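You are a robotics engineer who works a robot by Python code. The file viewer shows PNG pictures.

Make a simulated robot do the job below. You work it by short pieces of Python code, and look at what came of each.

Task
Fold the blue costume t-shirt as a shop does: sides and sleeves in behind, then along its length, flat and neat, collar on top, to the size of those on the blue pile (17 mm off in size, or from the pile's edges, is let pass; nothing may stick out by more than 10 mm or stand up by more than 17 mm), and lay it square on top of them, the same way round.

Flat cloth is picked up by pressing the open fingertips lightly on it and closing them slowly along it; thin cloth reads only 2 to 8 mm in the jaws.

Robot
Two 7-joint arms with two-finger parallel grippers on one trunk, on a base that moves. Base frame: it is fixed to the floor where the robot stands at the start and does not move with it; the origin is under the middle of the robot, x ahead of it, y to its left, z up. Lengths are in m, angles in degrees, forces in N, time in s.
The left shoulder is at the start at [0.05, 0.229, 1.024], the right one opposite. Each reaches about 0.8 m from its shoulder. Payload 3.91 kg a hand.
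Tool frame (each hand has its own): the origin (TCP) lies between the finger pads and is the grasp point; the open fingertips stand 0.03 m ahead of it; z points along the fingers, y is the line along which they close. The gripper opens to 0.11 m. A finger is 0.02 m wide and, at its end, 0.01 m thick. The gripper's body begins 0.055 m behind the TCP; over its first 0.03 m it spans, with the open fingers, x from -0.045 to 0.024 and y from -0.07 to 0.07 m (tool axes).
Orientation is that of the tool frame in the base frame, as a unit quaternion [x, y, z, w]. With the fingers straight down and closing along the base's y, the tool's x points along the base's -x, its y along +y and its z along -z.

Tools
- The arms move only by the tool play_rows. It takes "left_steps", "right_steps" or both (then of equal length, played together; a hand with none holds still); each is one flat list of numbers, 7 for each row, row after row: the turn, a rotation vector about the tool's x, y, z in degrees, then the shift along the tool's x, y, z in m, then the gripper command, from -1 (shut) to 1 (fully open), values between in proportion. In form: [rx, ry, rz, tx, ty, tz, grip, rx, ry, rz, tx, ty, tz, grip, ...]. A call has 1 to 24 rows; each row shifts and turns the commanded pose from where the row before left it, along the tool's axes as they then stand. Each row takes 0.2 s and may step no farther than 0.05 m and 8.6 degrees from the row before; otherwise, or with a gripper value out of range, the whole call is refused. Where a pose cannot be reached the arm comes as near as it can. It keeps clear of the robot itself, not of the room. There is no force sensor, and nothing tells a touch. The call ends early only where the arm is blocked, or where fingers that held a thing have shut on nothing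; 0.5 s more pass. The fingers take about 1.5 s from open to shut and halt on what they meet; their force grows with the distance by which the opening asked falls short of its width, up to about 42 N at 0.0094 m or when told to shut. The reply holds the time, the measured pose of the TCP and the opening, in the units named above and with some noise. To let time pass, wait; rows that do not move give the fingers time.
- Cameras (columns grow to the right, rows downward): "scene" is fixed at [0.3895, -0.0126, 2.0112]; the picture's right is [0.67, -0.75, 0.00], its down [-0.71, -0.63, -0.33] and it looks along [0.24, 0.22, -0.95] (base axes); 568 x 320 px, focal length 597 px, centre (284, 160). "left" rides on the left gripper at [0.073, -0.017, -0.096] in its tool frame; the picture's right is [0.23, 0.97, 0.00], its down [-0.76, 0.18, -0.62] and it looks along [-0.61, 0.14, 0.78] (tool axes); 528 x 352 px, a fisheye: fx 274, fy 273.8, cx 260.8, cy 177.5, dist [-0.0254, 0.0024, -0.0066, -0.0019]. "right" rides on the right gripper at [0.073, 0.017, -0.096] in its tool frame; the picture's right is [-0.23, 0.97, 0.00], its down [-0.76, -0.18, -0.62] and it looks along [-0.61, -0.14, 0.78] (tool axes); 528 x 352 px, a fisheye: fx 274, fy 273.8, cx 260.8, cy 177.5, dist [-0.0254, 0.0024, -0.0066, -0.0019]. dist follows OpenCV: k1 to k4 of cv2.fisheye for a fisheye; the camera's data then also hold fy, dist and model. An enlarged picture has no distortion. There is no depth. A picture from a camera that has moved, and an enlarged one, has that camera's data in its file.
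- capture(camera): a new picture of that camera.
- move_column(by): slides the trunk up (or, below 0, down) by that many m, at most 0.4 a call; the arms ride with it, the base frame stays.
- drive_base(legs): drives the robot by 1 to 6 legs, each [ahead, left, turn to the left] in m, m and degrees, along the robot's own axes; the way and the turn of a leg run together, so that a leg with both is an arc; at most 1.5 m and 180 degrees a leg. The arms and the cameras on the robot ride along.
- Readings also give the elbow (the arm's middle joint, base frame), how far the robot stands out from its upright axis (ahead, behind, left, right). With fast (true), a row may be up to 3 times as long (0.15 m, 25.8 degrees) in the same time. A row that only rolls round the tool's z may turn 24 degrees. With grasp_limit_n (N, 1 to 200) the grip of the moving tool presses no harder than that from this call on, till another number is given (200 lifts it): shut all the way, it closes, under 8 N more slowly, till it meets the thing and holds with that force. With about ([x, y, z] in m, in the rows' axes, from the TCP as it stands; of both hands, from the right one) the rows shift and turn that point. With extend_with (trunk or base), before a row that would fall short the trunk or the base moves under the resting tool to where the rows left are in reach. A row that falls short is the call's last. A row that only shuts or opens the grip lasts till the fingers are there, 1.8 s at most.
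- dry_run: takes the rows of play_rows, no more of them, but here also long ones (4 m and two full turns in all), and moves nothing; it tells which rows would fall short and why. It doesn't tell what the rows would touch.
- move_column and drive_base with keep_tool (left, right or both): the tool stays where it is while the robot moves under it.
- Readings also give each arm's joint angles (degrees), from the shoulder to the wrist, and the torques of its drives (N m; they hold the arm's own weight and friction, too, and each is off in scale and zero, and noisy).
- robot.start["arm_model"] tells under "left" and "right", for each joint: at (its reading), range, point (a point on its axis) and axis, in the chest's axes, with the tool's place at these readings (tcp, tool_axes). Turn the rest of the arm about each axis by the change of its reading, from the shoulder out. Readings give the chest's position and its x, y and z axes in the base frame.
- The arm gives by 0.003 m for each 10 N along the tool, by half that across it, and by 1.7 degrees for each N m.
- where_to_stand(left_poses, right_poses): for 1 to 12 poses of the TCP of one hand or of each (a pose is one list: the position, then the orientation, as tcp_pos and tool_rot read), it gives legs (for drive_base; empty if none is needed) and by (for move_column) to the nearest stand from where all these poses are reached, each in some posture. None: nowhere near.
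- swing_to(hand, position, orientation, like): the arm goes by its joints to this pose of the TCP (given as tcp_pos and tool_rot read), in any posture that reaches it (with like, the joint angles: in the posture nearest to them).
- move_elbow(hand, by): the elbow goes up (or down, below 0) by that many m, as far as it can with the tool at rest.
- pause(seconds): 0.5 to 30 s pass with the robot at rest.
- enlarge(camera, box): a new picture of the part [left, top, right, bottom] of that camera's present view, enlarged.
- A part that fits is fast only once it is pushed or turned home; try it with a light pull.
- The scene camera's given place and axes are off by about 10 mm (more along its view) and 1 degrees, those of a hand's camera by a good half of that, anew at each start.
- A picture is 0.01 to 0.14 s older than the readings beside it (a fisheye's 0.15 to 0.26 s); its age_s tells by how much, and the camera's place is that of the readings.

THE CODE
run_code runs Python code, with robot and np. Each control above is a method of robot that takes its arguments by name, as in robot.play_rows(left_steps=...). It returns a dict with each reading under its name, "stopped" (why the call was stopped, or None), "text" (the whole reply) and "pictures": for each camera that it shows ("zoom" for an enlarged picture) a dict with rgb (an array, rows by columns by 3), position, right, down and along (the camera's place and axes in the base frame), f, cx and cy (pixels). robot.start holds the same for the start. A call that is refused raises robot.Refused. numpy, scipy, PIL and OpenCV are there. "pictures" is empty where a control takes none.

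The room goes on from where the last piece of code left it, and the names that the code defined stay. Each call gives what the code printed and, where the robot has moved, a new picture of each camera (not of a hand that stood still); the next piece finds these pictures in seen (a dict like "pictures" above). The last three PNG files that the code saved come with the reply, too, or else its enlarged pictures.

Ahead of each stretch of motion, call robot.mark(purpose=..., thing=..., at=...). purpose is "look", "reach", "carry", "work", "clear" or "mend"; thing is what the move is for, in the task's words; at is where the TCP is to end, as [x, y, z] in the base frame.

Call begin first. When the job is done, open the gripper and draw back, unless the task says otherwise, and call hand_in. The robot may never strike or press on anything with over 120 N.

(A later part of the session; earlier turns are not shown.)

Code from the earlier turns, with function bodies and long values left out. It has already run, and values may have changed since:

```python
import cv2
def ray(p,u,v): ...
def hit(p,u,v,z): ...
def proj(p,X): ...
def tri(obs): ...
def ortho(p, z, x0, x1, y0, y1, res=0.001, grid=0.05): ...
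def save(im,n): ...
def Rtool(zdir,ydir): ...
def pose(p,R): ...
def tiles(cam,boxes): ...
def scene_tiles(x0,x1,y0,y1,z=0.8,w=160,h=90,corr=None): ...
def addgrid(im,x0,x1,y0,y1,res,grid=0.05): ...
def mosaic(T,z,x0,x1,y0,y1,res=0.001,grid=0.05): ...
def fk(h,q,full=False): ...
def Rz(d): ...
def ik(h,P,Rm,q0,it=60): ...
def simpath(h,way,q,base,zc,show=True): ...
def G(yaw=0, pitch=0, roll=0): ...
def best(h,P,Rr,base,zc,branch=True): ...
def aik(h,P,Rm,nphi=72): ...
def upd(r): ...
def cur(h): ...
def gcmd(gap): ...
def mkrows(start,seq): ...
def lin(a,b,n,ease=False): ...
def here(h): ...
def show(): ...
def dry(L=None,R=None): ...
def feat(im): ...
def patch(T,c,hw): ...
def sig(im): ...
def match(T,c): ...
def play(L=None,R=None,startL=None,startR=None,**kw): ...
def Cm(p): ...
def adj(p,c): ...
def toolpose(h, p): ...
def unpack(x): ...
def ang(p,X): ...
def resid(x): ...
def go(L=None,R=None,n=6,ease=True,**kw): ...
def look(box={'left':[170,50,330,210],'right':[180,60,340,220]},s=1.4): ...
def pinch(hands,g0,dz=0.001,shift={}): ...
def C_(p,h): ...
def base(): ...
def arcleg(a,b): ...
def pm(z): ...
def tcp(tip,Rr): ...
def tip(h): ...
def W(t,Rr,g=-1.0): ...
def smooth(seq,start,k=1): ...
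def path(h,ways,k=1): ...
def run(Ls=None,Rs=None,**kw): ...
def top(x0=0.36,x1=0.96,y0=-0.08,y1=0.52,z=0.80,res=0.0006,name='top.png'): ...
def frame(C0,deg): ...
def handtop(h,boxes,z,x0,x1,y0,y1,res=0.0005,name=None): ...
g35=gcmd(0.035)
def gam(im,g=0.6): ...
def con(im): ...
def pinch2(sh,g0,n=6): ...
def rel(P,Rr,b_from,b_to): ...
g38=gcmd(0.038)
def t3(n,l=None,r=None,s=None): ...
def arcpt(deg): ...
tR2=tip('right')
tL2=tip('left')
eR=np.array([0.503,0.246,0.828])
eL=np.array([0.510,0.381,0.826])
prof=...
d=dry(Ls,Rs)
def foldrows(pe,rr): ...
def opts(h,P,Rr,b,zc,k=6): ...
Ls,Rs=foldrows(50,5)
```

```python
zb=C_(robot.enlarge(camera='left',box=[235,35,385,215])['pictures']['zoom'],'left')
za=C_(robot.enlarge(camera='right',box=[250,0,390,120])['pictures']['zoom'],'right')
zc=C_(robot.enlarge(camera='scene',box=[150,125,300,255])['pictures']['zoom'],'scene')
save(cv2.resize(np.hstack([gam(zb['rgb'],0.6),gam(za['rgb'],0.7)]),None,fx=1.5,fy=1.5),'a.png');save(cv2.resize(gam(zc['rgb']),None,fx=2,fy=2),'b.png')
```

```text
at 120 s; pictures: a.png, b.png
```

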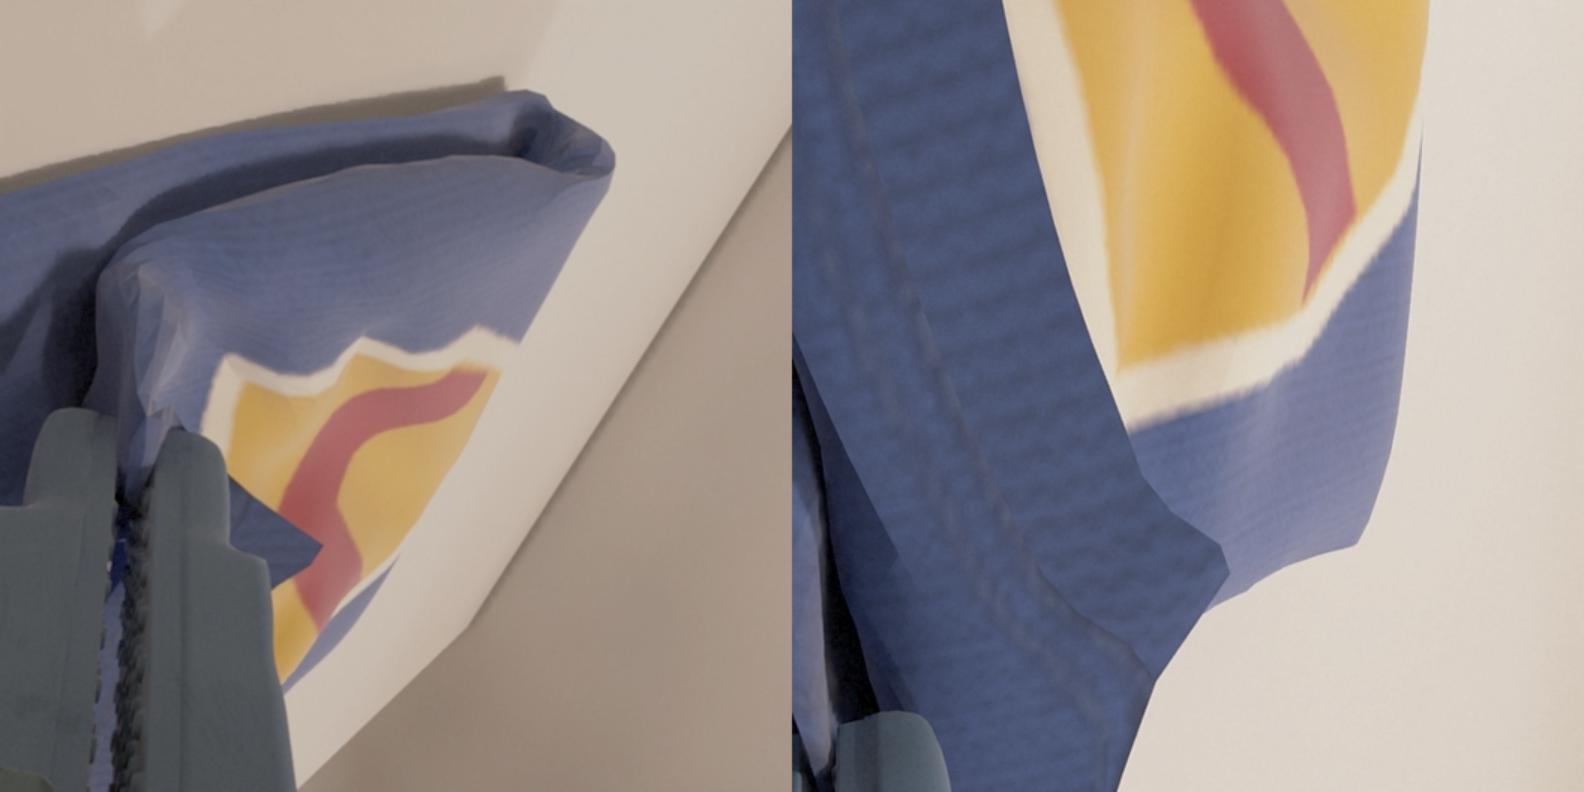

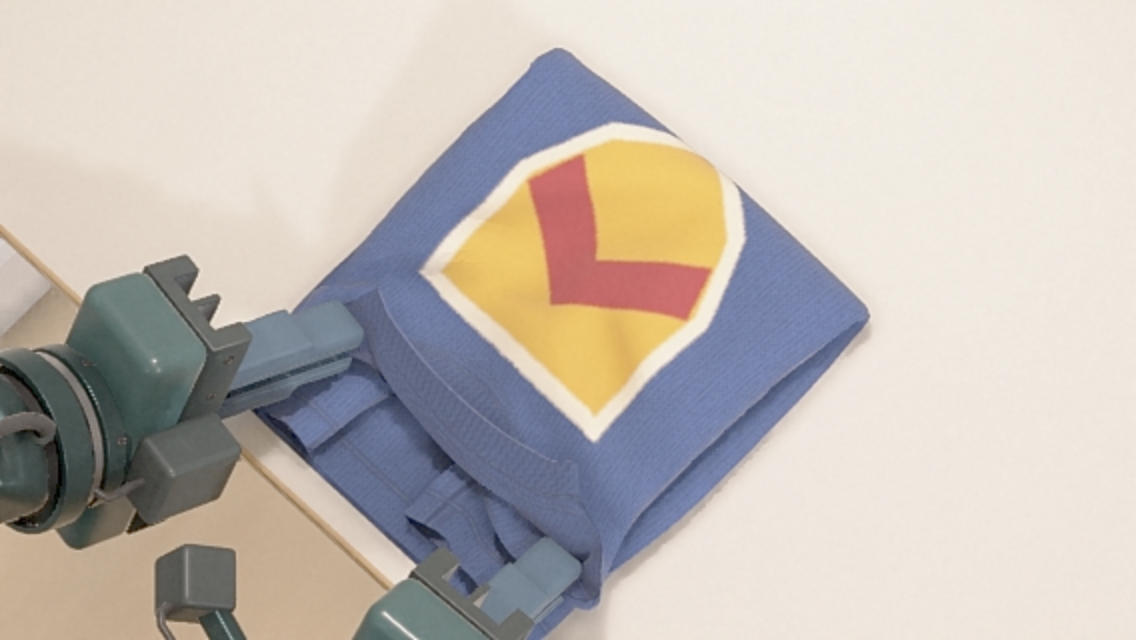

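```python
t3('print TL corner',(226,352),None,(420,272))
t3('chev L outer-top',(455,370),None,(528,180))
t3('chev L outer-bot',(490,372),None,(584,154))
t3('chev inner',(336,497),None,(596,260))
t3('chev R bot',(362,566),(1357,212),(712,269))
t3('chev R top',(322,630),(1305,303),(689,320))
t3('yellow TR',None,(1119,372),(595,414))
t3('collar tip L',(323,546),None,(379,288))
t3('collar tip R',None,(1228,572),(572,461))
t3('fold far corner',(614,158),None,(558,48))
t3('fold near corner',None,(1357,545),(868,316))
```

```text
print TL corner [0.5538 0.3775 0.8099] [array([ 2.1, -1.6]), array([0. , 0.8])]
chev L outer-top [0.6107 0.3657 0.8308] [array([0., 0.]), array([-0., -0.])]
chev L outer-bot [0.6349 0.3562 0.8308] [array([-0.4,  0.3]), array([-0.1, -0.2])]
chev inner [0.6059 0.3233 0.8196] [array([ 0.1, -0.1]), array([-0.,  0.])]
chev R bot [0.6359 0.2822 0.8276] [array([4.7, 8.6]), array([-20.3,  -4.7]), array([ 1.6, -1.8])]
chev R top [0.6128 0.2739 0.831 ] [array([0.8, 7.4]), array([-13.4,  -5.7]), array([ 1.5, -2.2])]
yellow TR [0.5554 0.275  0.8364] [array([-1.7,  7.1]), array([-0.7, -1.2])]
collar tip L [0.5331 0.3727 0.8496] [array([ 1. , -0.7]), array([-0. ,  0.3])]
collar tip R [0.5314 0.2609 0.8617] [array([ 1.5, -4. ]), array([0.2, 0.7])]
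fold far corner [0.6635 0.3991 0.8249] [array([ 0.6, -0.5]), array([0.1, 0.2])]
fold near corner [0.6632 0.2214 0.8214] [array([-0.1,  0.5]), array([-0.1, -0.2])]
at 120 s; pictures: none, as the robot has not moved
```

```python
Rs=path('right',[(W([0.479,0.242,0.817],G(-1.5,46,5)),5)],0);Ls=path('left',[(W([0.490,0.378,0.815],G(-1.5,48,-9)),5)],0)
d=dry(Ls,Rs)
robot.mark(purpose='work',thing='blue t-shirt (fold along its length)',at=[0.458,0.24,0.838])
if 'every row' in d['text']: r=run(Ls,Rs)
show()
zb=C_(robot.enlarge(camera='left',box=[235,35,385,215])['pictures']['zoom'],'left')
za=C_(robot.enlarge(camera='right',box=[240,0,400,140])['pictures']['zoom'],'right')
zc=C_(robot.enlarge(camera='scene',box=[150,125,300,255])['pictures']['zoom'],'scene')
save(cv2.resize(np.hstack([gam(zb['rgb'],0.6),gam(za['rgb'],0.7)]),None,fx=1.5,fy=1.5),'a.png');save(cv2.resize(gam(zc['rgb']),None,fx=2,fy=2),'b.png')
```

```text
every row is in reach
left at [0.4678 0.3825 0.835 ] err mm [-0.3 -0.8  0.2] deg [-0.1 -0.2 -0. ] gap 0.0034 tq [10.58, 1.47, 4.28, 1.78, -0.26, -0.48, 0.03]
right at [0.4574 0.2397 0.8377] err mm [-0.  -0.2 -0.1] deg [-0.   0.1  0.2] gap 0.0023 tq [7.05, 0.62, 1.56, 0.69, -0.13, 0.28, -0.29]
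left [0.4678, 0.3825, 0.835] [0.674, 0.612, 0.232, 0.342] gap 0.0034 q [67.3, 35.1, -124.9, 119.7, -7.0, -72.3, 29.3] tq [10.58, 1.47, 4.28, 1.78, -0.26, -0.48, 0.03] elb [0.3757, 0.672, 1.1111]
right [0.4574, 0.2397, 0.8377] [0.646, 0.655, 0.301, 0.251] gap 0.0023 q [85.3, 2.9, -141.7, 114.3, -162.6, 78.1, 54.3] tq [7.05, 0.62, 1.56, 0.69, -0.13, 0.28, -0.29] elb [0.431, 0.045, 1.1812]
base [0.0801, 0.2865, -1.2] chest [0.0783, 0.2852, 1.2228] out [0.42, 0.3, 0.46, 0.3] t 121.1
at 121 s; pictures: scene, right, left, a.png, b.png
```

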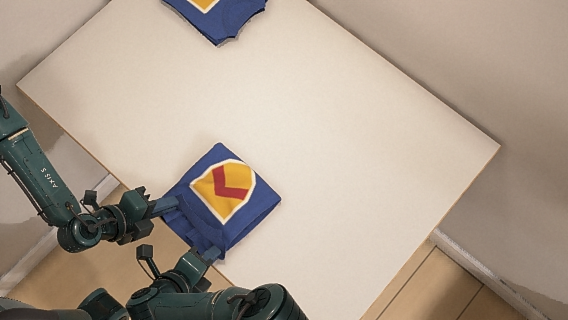

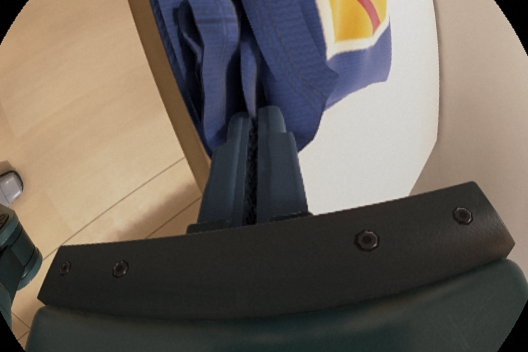

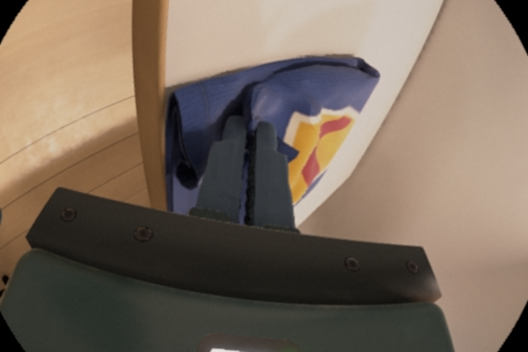

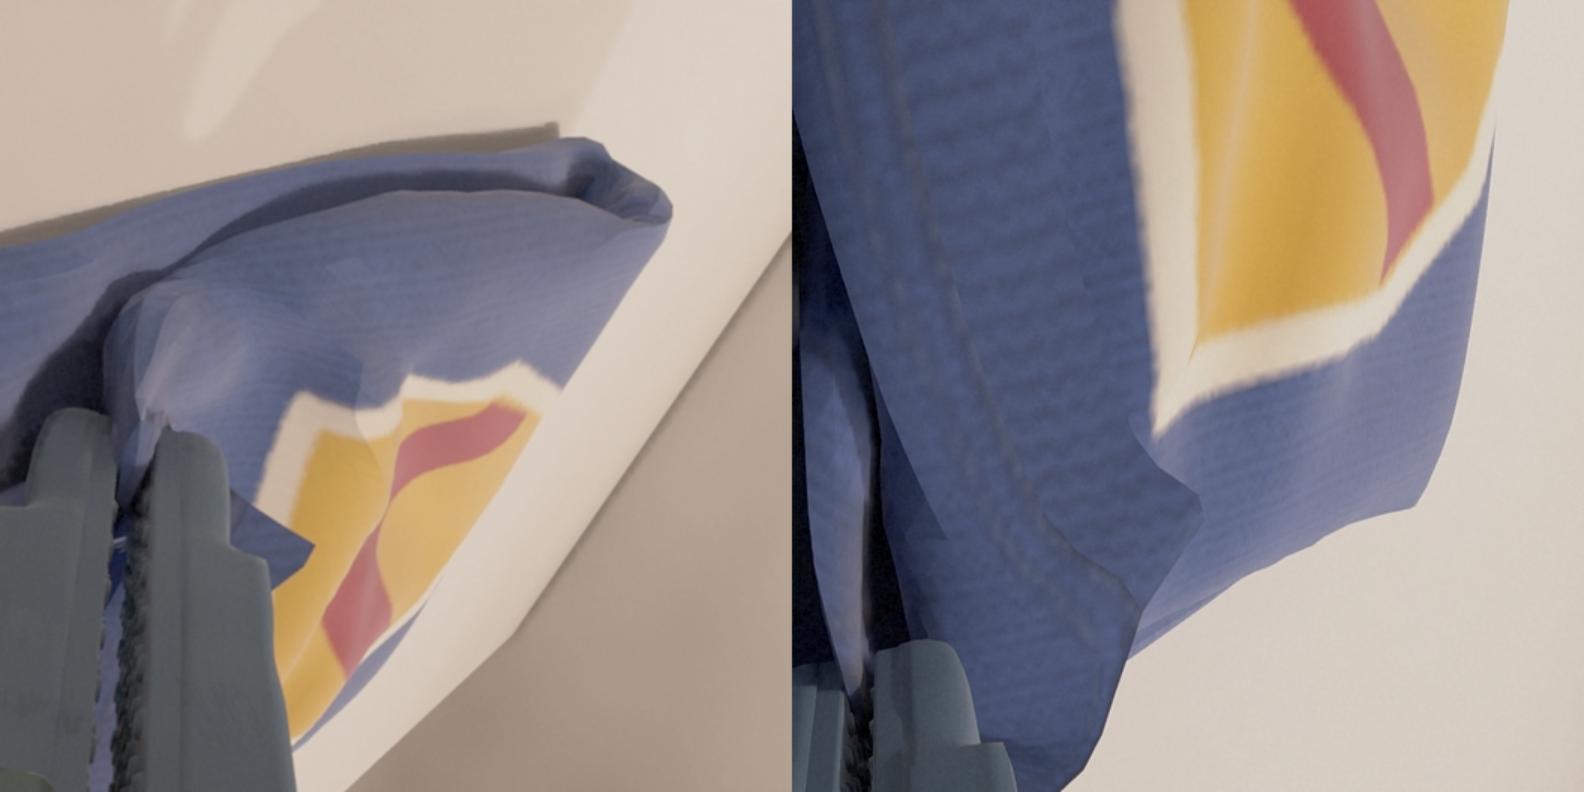

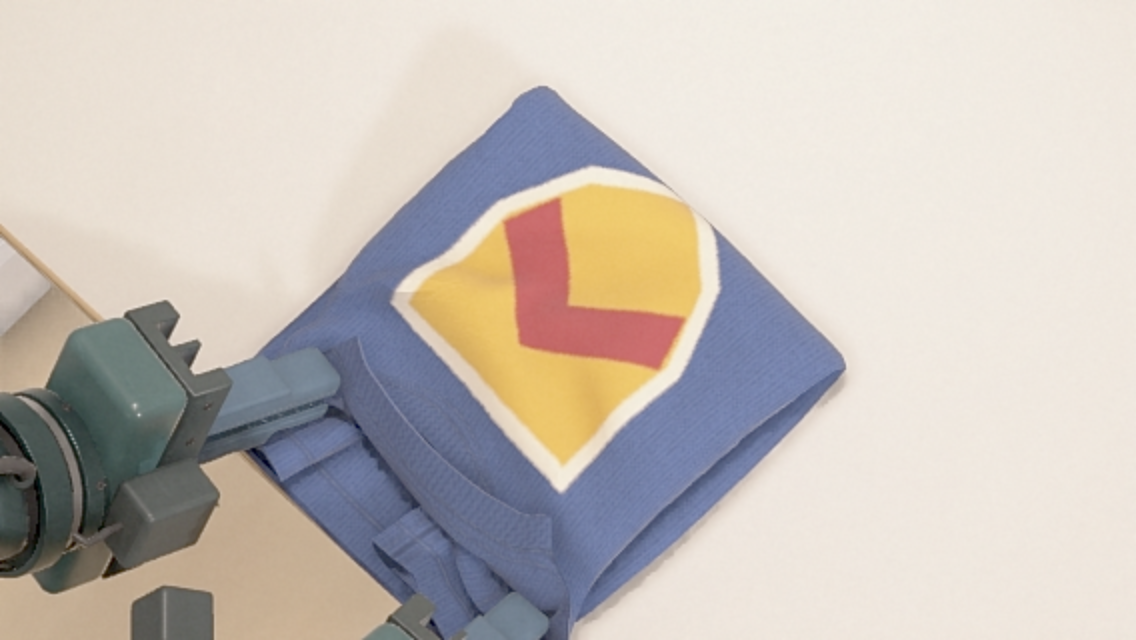

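```python
t3('print TL corner',(298,392),None,(391,297))
t3('chev L outer-top',(490,402),None,(502,220))
t3('chev L outer-bot',(528,413),None,(560,198))
t3('chev R bot',(394,612),(1436,197),(685,318))
t3('chev R top',(350,682),(1382,287),(660,370))
t3('print TR',None,(1155,440),(561,494))
t3('fold far corner',(672,205),None,(543,86))
t3('fold near corner',None,(1417,505),(845,367))
T=top(0.38,0.80,0.12,0.50,0.812,0.0004)
```

```text
print TL corner [0.5363 0.3764 0.8136] [array([ 7.5, -5.6]), array([0.2, 2.8])]
chev L outer-top [0.5907 0.3618 0.8275] [array([ 2.6, -1.9]), array([0.2, 1.1])]
chev L outer-bot [0.614  0.3505 0.8292] [array([ 0.5, -0.4]), array([0. , 0.2])]
chev R bot [0.6122 0.2765 0.8272] [array([3.3, 5.9]), array([-13.5,  -1.9]), array([ 1. , -1.4])]
chev R top [0.5881 0.2679 0.8311] [array([0.1, 3.9]), array([-5.7, -4.1]), array([ 1., -1.])]
print TR [0.5223 0.2626 0.8323] [array([-0.6,  1.6]), array([-0.2, -0.4])]
fold far corner [0.6466 0.3919 0.8253] [array([ 0.3, -0.3]), array([0. , 0.1])]
fold near corner [0.6412 0.2148 0.8183] [array([-0.6,  1.3]), array([-0.2, -0.5])]
at 121 s; pictures: top.png
```

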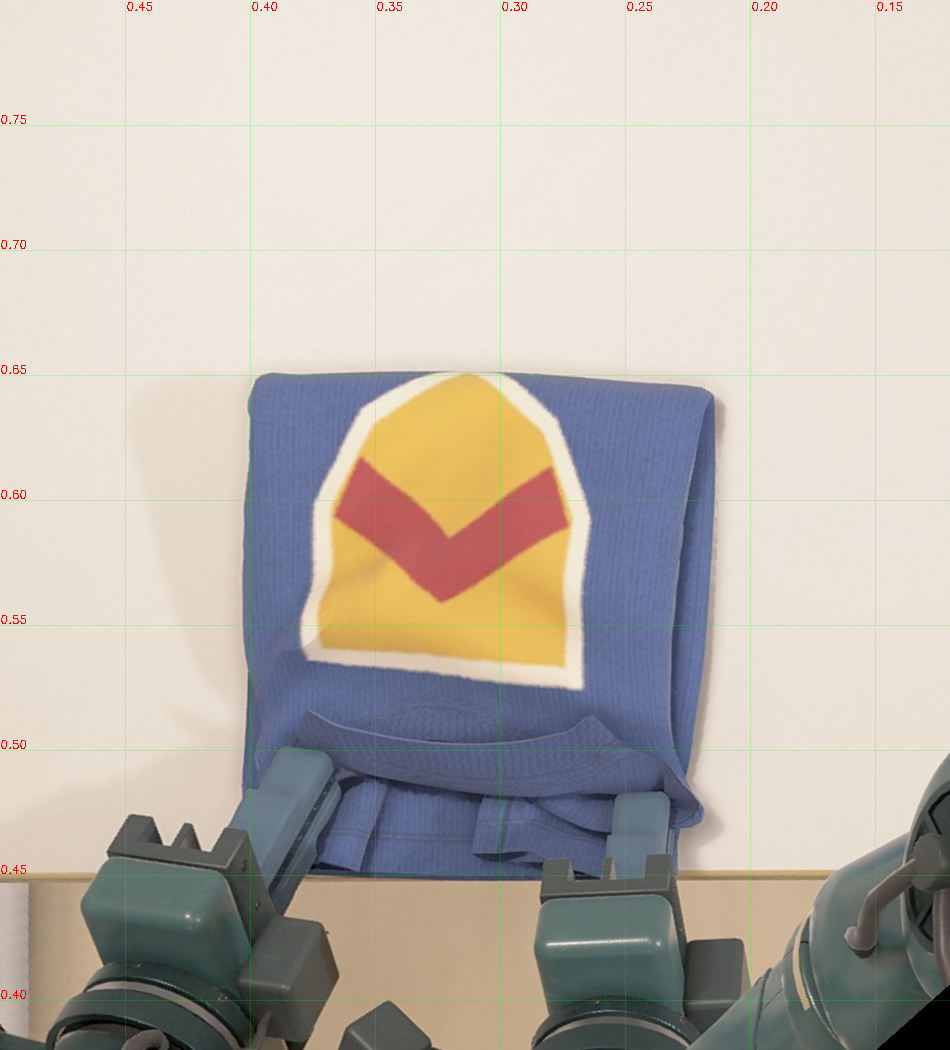

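```python
Rs=path('right',[(W([0.50,0.24,0.875],G(-1.5,44,5)),3),(W([0.58,0.231,0.94],G(-1.5,35,5)),5)],1)
Ls=path('left',[(W([0.51,0.376,0.873],G(-1.5,44,-9)),3),(W([0.59,0.367,0.938],G(-1.5,35,-9)),5)],1)
d=dry(Ls,Rs)
robot.mark(purpose='mend',thing='blue t-shirt (open the length fold again)',at=[0.838,0.214,0.845])
if 'every row' in d['text']:
    r=run(Ls,Rs)
    r=upd(robot.drive_base(legs=[arcleg(base(),(0.245,0.276,-1.3))]));CMD={};print(base(),tip('left'),tip('right'))
    Rs=path('right',[(W([0.805,0.218,0.888],G(-1.5,18,5)),4),(W([0.840,0.216,0.814],G(-1.5,8,5)),4)],1)
    Ls=path('left',[(W([0.815,0.353,0.886],G(-1.5,18,-9)),4),(W([0.850,0.351,0.811],G(-1.5,8,-9)),4)],1)
    d=dry(Ls,Rs)
    if 'every row' in d['text']: r=run(Ls,Rs)
T=top(0.40,0.96,0.12,0.48,0.802,0.0005)
```

```text
every row is in reach
left at [0.5735 0.3715 0.9631] err mm [ 0.4 -0.6  0.8] deg [-0.1 -0.2 -0. ] gap 0.0034 tq [14.47, 0.84, 7.08, 0.33, -0.3, -0.09, 0.03]
right at [0.5631 0.2285 0.9647] err mm [ 0.3 -0.3  0.2] deg [ 0.4 -0.2  0.1] gap 0.0023 tq [8.26, -0.04, 3.23, -1.13, -0.53, 0.15, -0.11]
[ 0.2473     0.2755    -1.3122376] [0.75898659 0.35684486 0.93792473] [0.74875346 0.22151619 0.93976737]
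every row is in reach
left at [0.8456 0.355  0.8408] err mm [-0.4 -0.8  0.5] deg [ 0.1 -0.2 -0.3] gap 0.0034 tq [19.66, 0.75, 4.89, -0.14, 0.04, 0.27, 0.03]
right at [0.8363 0.2134 0.8443] err mm [ 0.5 -0.1  0.7] deg [-0. -0.  0.] gap 0.0023 tq [9.79, -0.97, 2.37, -1.53, 0.22, -0.12, -0.19]
at 127 s; pictures: scene, right, left, top.png
```

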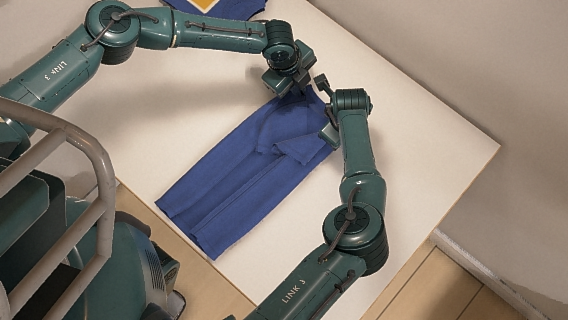

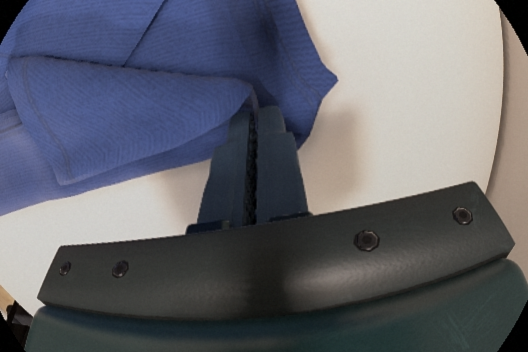

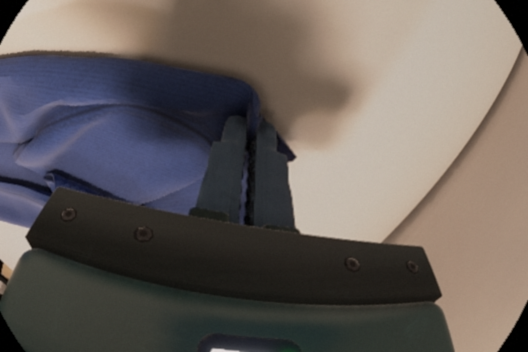

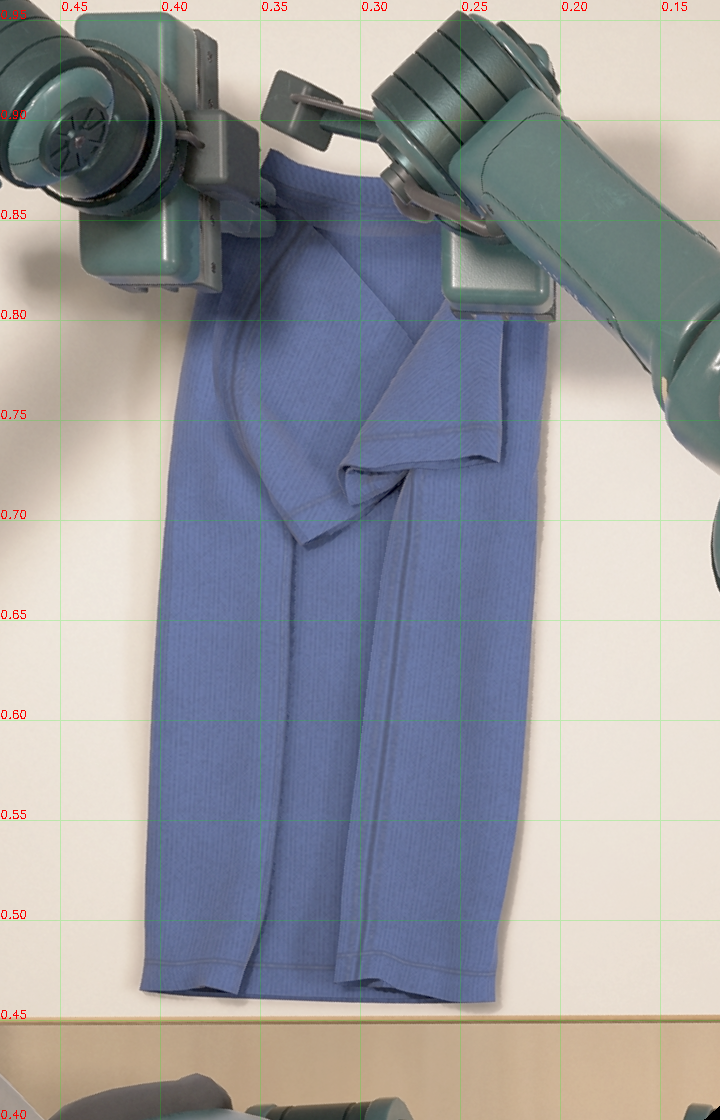

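```python
robot.mark(purpose='clear',thing='blue t-shirt',at=[0.75,0.2,0.91])
g25=gcmd(0.028)
Rs=path('right',[(W([0.843,0.216,0.812],G(-1.5,6,5),g25),3),(W([0.846,0.214,0.86],G(-1.5,4,5),g35),3),(W([0.76,0.17,0.89],G(0,0,5),g35),5)],0)
Ls=path('left',[(W([0.854,0.351,0.810],G(-1.5,6,-9),g25),3),(W([0.857,0.353,0.86],G(-1.5,4,-9),g35),3),(W([0.76,0.42,0.89],G(0,0,-9),g35),5)],0)
r=run(Ls,Rs)
T=top(0.62,0.94,0.15,0.45,0.805,0.0003)
zb=C_(robot.enlarge(camera='left',box=[130,60,390,240])['pictures']['zoom'],'left')
za=C_(robot.enlarge(camera='right',box=[100,0,400,150])['pictures']['zoom'],'right')
save(cv2.resize(np.hstack([gam(zb['rgb'],0.6),gam(za['rgb'],0.7)]),None,fx=1.5,fy=1.5),'a.png')
```

```text
left at [0.7602 0.425  0.9197] err mm [0.2 0.3 0.1] deg [-0.   0.1 -0.2] gap 0.0353 tq [16.58, 0.6, 7.37, -0.4, 0.24, 0.03, -0.07]
right at [0.7596 0.1673 0.9204] err mm [-0.4 -0.1  0.5] deg [-0.1 -0.1 -0.1] gap 0.0353 tq [9.06, 0.13, 3.46, -1.18, 0.3, 0.01, -0.28]
at 130 s; pictures: scene, right, left, top.png, a.png
```

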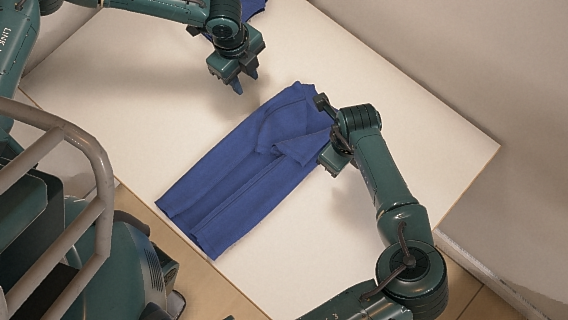

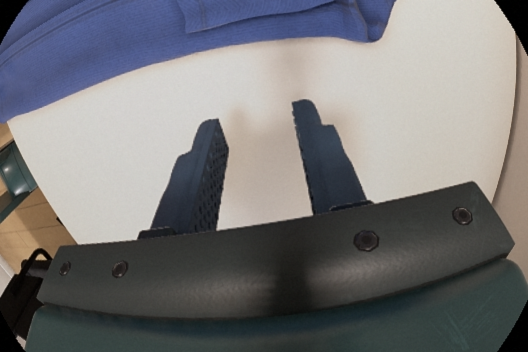

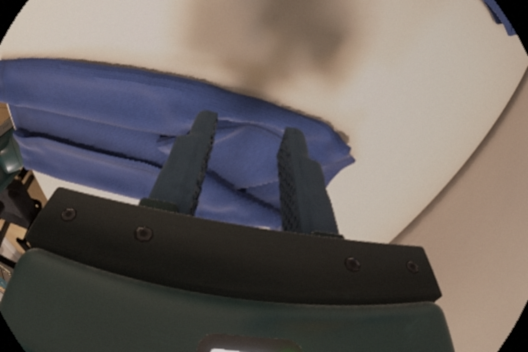

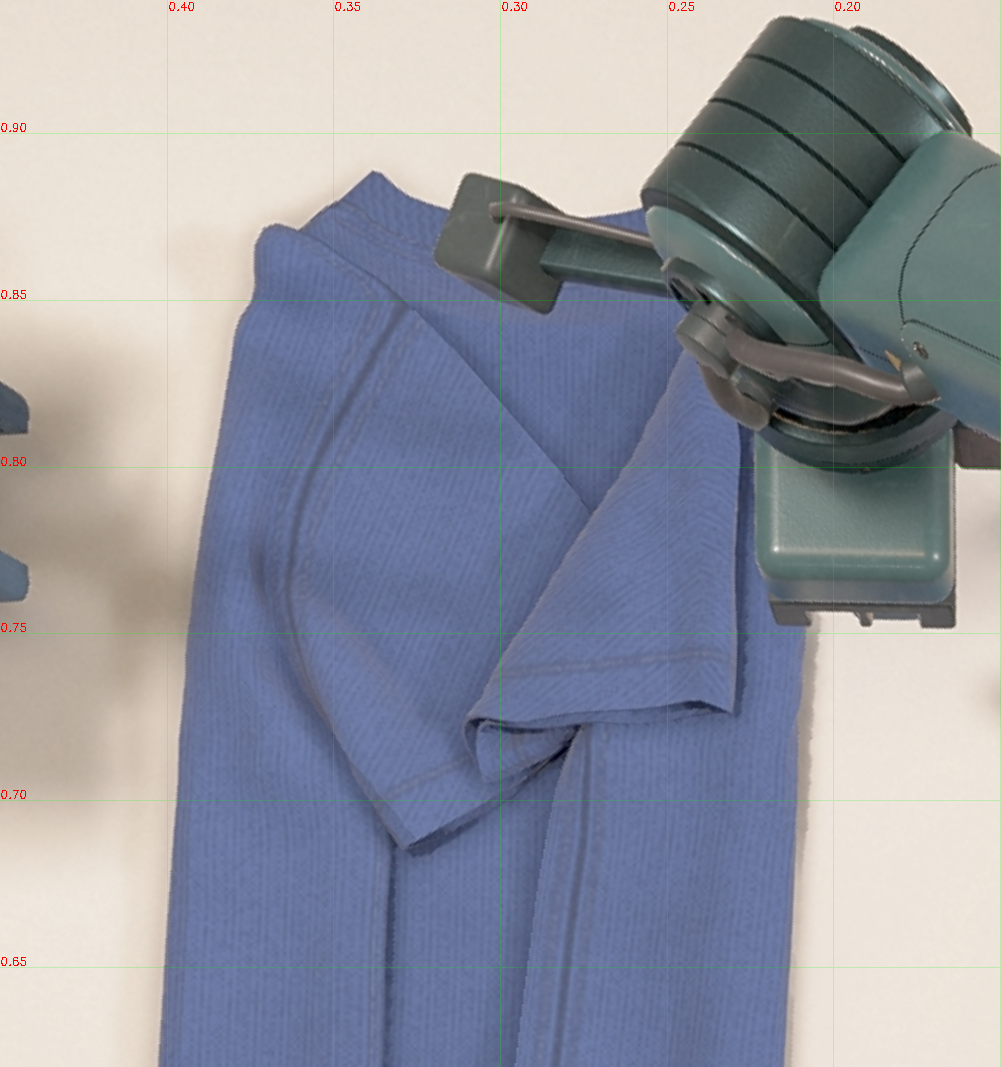

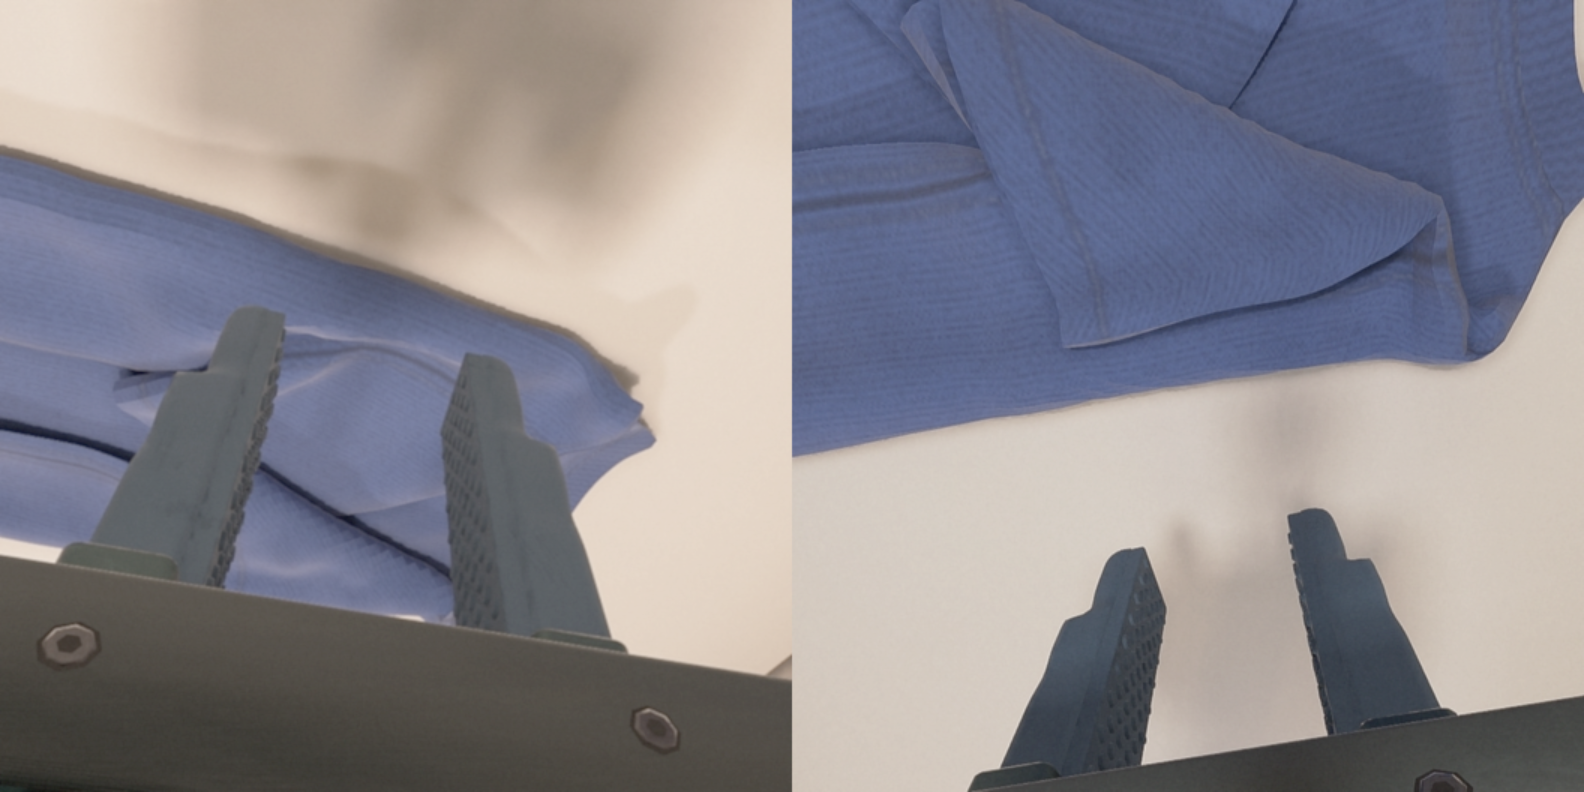

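```python
A_=np.array([0.742,0.379]);B_=np.array([0.772,0.308]);e=(B_-A_)/np.linalg.norm(B_-A_);yw=np.degrees(np.arctan2(e[1],e[0]));c=(A_+B_)/2;g0=np.linalg.norm(B_-A_)-0.01
print(yw,g0)
Ls=path('left',[(W(np.r_[c,0.85],G(yw,0,0),gcmd(g0)),9),(W(np.r_[c,0.801],G(yw,0,0),gcmd(g0)),5)],1)
d=dry(Ls,None)
robot.mark(purpose='mend',thing='blue t-shirt sleeve (draw the pleat out)',at=[0.763,0.33,0.834])
if 'every row' in d['text']: r=run(Ls,None)
show();look({'left':[100,10,420,260]},2)
```

```text
-67.0942303415828 0.06707788269017256
every row is in reach
left at [0.7571 0.3433 0.8328] err mm [ 0.1 -0.2  1.8] deg [-0.   0.2 -0.1] gap 0.0673 tq [16.24, 0.47, 5.11, 0.03, 0.04, 0.29, 0.02]
left [0.7571, 0.3433, 0.8328] [0.98, 0.198, -0.002, 0.0] gap 0.0673 q [79.6, 15.0, -113.3, 69.7, 89.3, -62.3, -98.9] tq [16.24, 0.47, 5.11, 0.03, 0.04, 0.29, 0.02] elb [0.6019, 0.559, 1.162]
right [0.76, 0.1672, 0.9204] [0.706, 0.706, 0.03, -0.03] gap 0.0353 q [94.7, 21.0, -119.5, 79.8, -76.5, 59.6, -37.6] tq [9.32, -0.39, 3.18, -0.92, 0.18, -0.18, -0.23] elb [0.5859, -0.0559, 1.24]
base [0.2481, 0.2748, -1.3] chest [0.2469, 0.2754, 1.2252] out [0.6, 0.3, 0.36, 0.4] t 133.2
at 133 s; pictures: scene, left, look.png
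```

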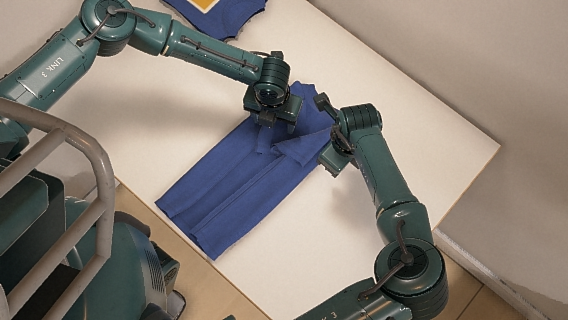

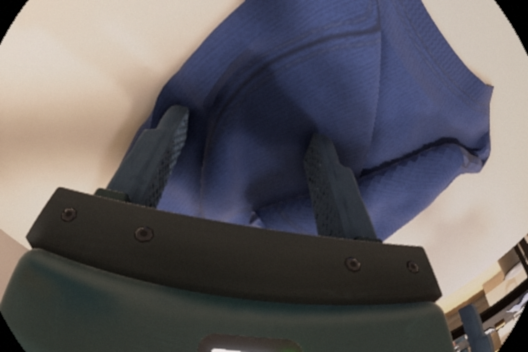

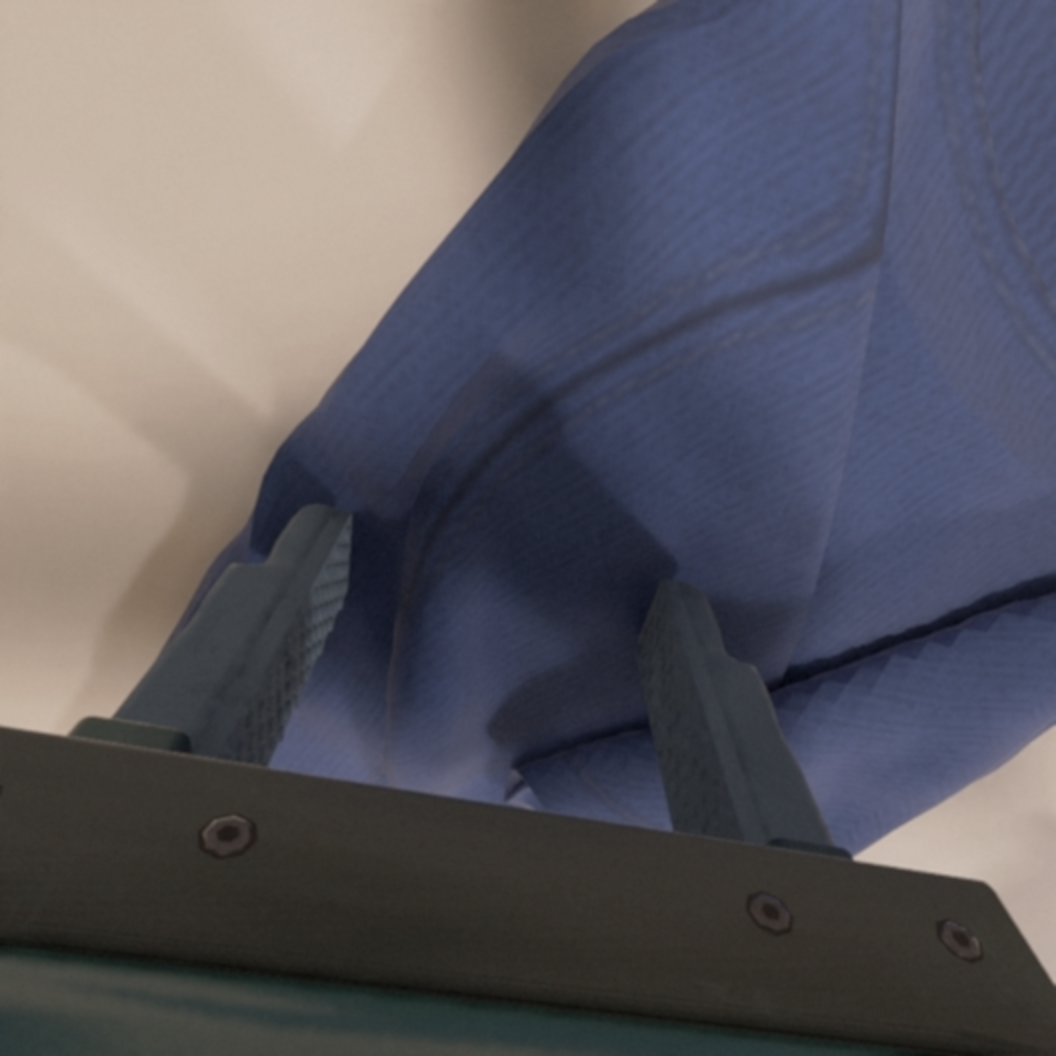

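```python
Ls=path('left',[(W(np.r_[c+0.015*e,0.8003],G(yw,0.6,0),gcmd(g0+0.03)),6),(W(np.r_[c+0.015*e,0.83],G(yw,0,0),gcmd(g0+0.03)),2),(W([0.76,0.42,0.875],G(yw,0,0),gcmd(0.06)),4)],0)
r=run(Ls,None)
T=top(0.62,0.94,0.15,0.45,0.805,0.0003);look({'left':[200,10,500,260]},2)
```

```text
left at [0.7599 0.4203 0.9048] err mm [-0.1  0.3 -0.2] deg [-0.3 -0.2 -0.3] gap 0.06 tq [17.19, 0.26, 6.84, -0.62, 0.13, -0.11, 0.0]
at 136 s; pictures: scene, left, top.png, look.png
```

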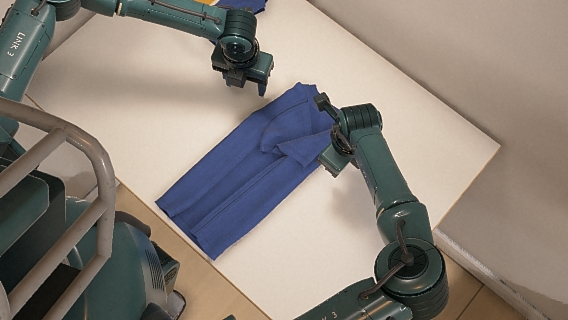

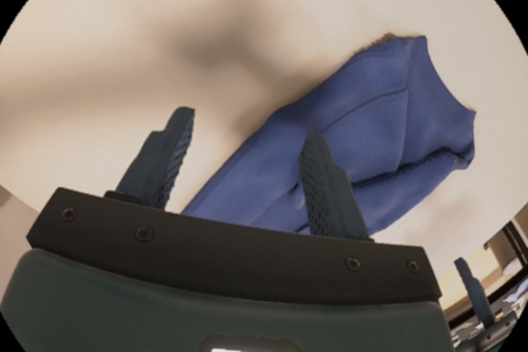

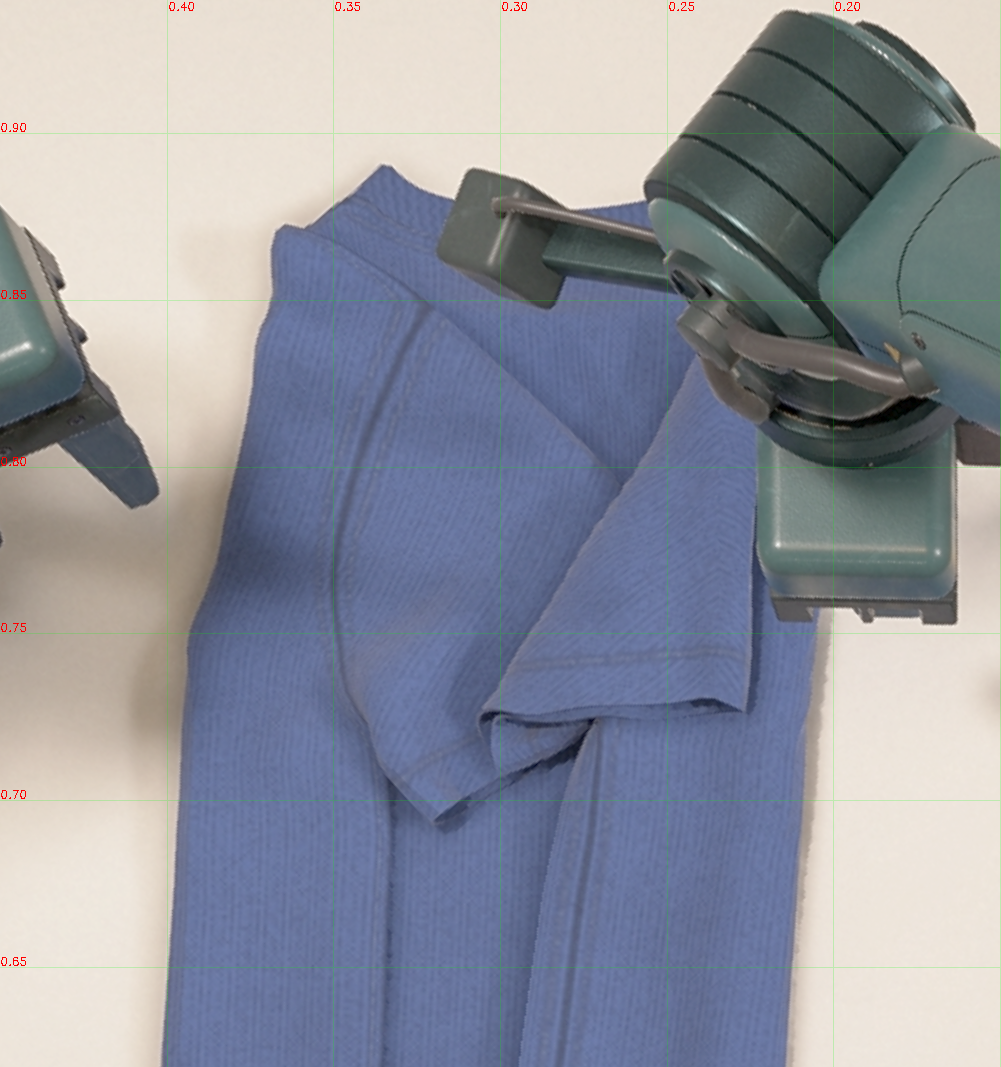

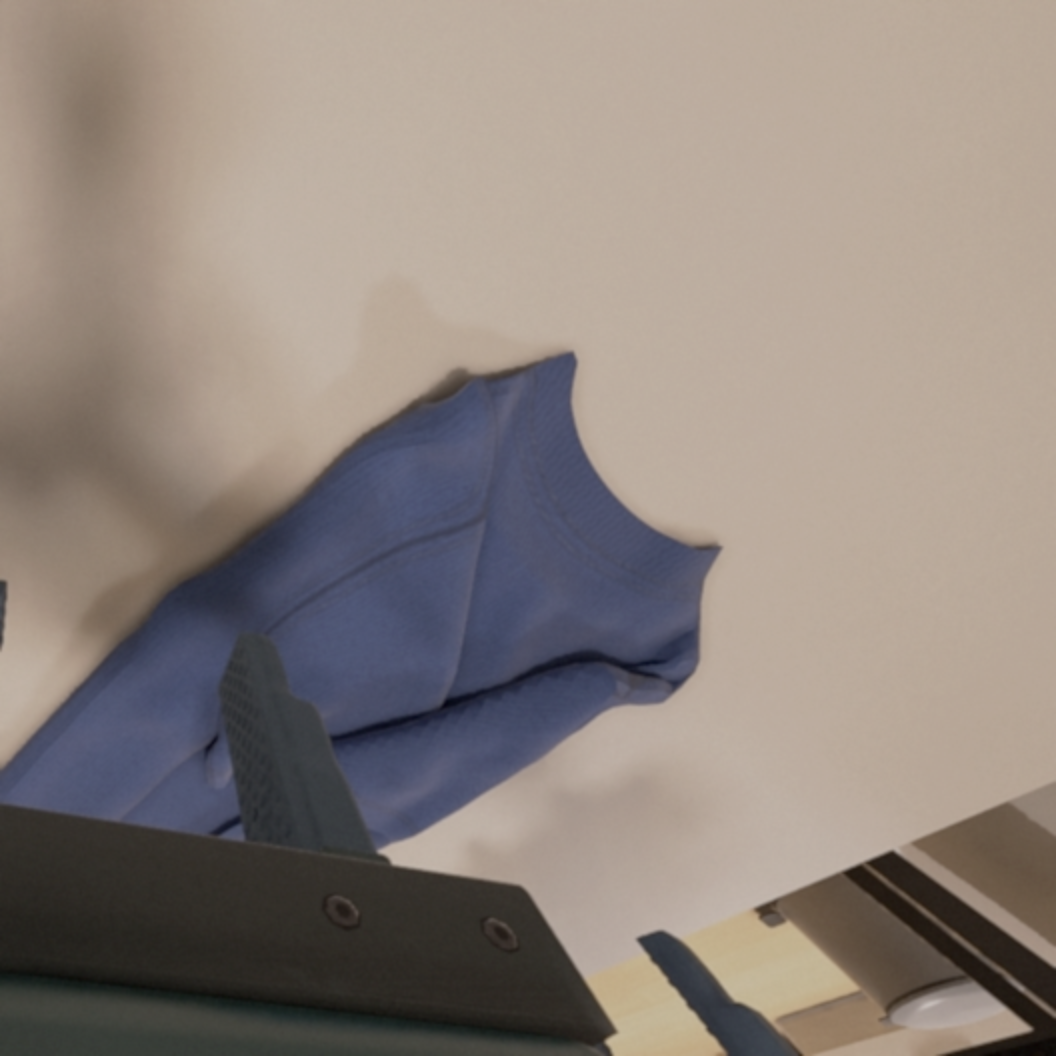

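```python
yw=58.7;e3=np.array([np.cos(np.radians(yw)),np.sin(np.radians(yw)),0]);Rsc=G(yw,40,0)
def padtip(pe,Rr,gap): return np.array(pe,float)+gap/2*Rr.apply([0,1,0])   # tip centre for a given lower pad edge
t0=np.array([0.728,0.2265,0])
def sc(s,z,gap=0.035,Rr=None):
    Rr=Rr or Rsc;return W(padtip(t0+e3*s+[0,0,z],Rr,gap),Rr,gcmd(gap))
Rs=path('right',[(sc(-0.03,0.845),9),(sc(-0.014,0.8125),4),(sc(0.022,0.8135),5)],0)
Ls=path('left',[(W([0.64,0.45,0.89],G(0,0,-9),g38),18)],0)
d=dry(Ls,Rs)
robot.mark(purpose='mend',thing='blue t-shirt sleeve (lay it flat again)',at=[0.736,0.24,0.848])
if 'every row' in d['text']: r=run(Ls,Rs)
show();look({'right':[150,20,370,240]},2);T=top(0.62,0.94,0.15,0.45,0.805,0.0003)
```

```text
every row is in reach
left at [0.6396 0.4555 0.9196] err mm [-0.4  0.8 -0. ] deg [0.2 0.  0.2] gap 0.0376 tq [13.54, 0.46, 6.64, 0.49, 0.19, 0.18, -0.09]
right at [0.7366 0.2405 0.8473] err mm [ 0.2  0.2 -0.4] deg [-0.4  0.1 -0.1] gap 0.0353 tq [8.65, 0.73, 3.63, 0.34, -0.03, -0.39, -0.16]
left [0.6396, 0.4555, 0.9196] [0.704, 0.706, -0.054, 0.054] gap 0.0376 q [92.2, 52.0, -115.7, 116.1, 84.2, -59.8, -24.6] tq [13.54, 0.46, 6.64, 0.49, 0.19, 0.18, -0.09] elb [0.513, 0.732, 1.223]
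right [0.7366, 0.2405, 0.8473] [0.254, 0.906, 0.326, 0.093] gap 0.0353 q [82.4, 25.6, -123.9, 91.5, -127.5, 15.9, -54.5] tq [8.65, 0.73, 3.63, 0.34, -0.03, -0.39, -0.16] elb [0.572, -0.0802, 1.175]
base [0.2481, 0.2748, -1.3] chest [0.2477, 0.2757, 1.224] out [0.52, 0.3, 0.53, 0.42] t 140.0
at 140 s; pictures: scene, right, left, look.png, top.png
```

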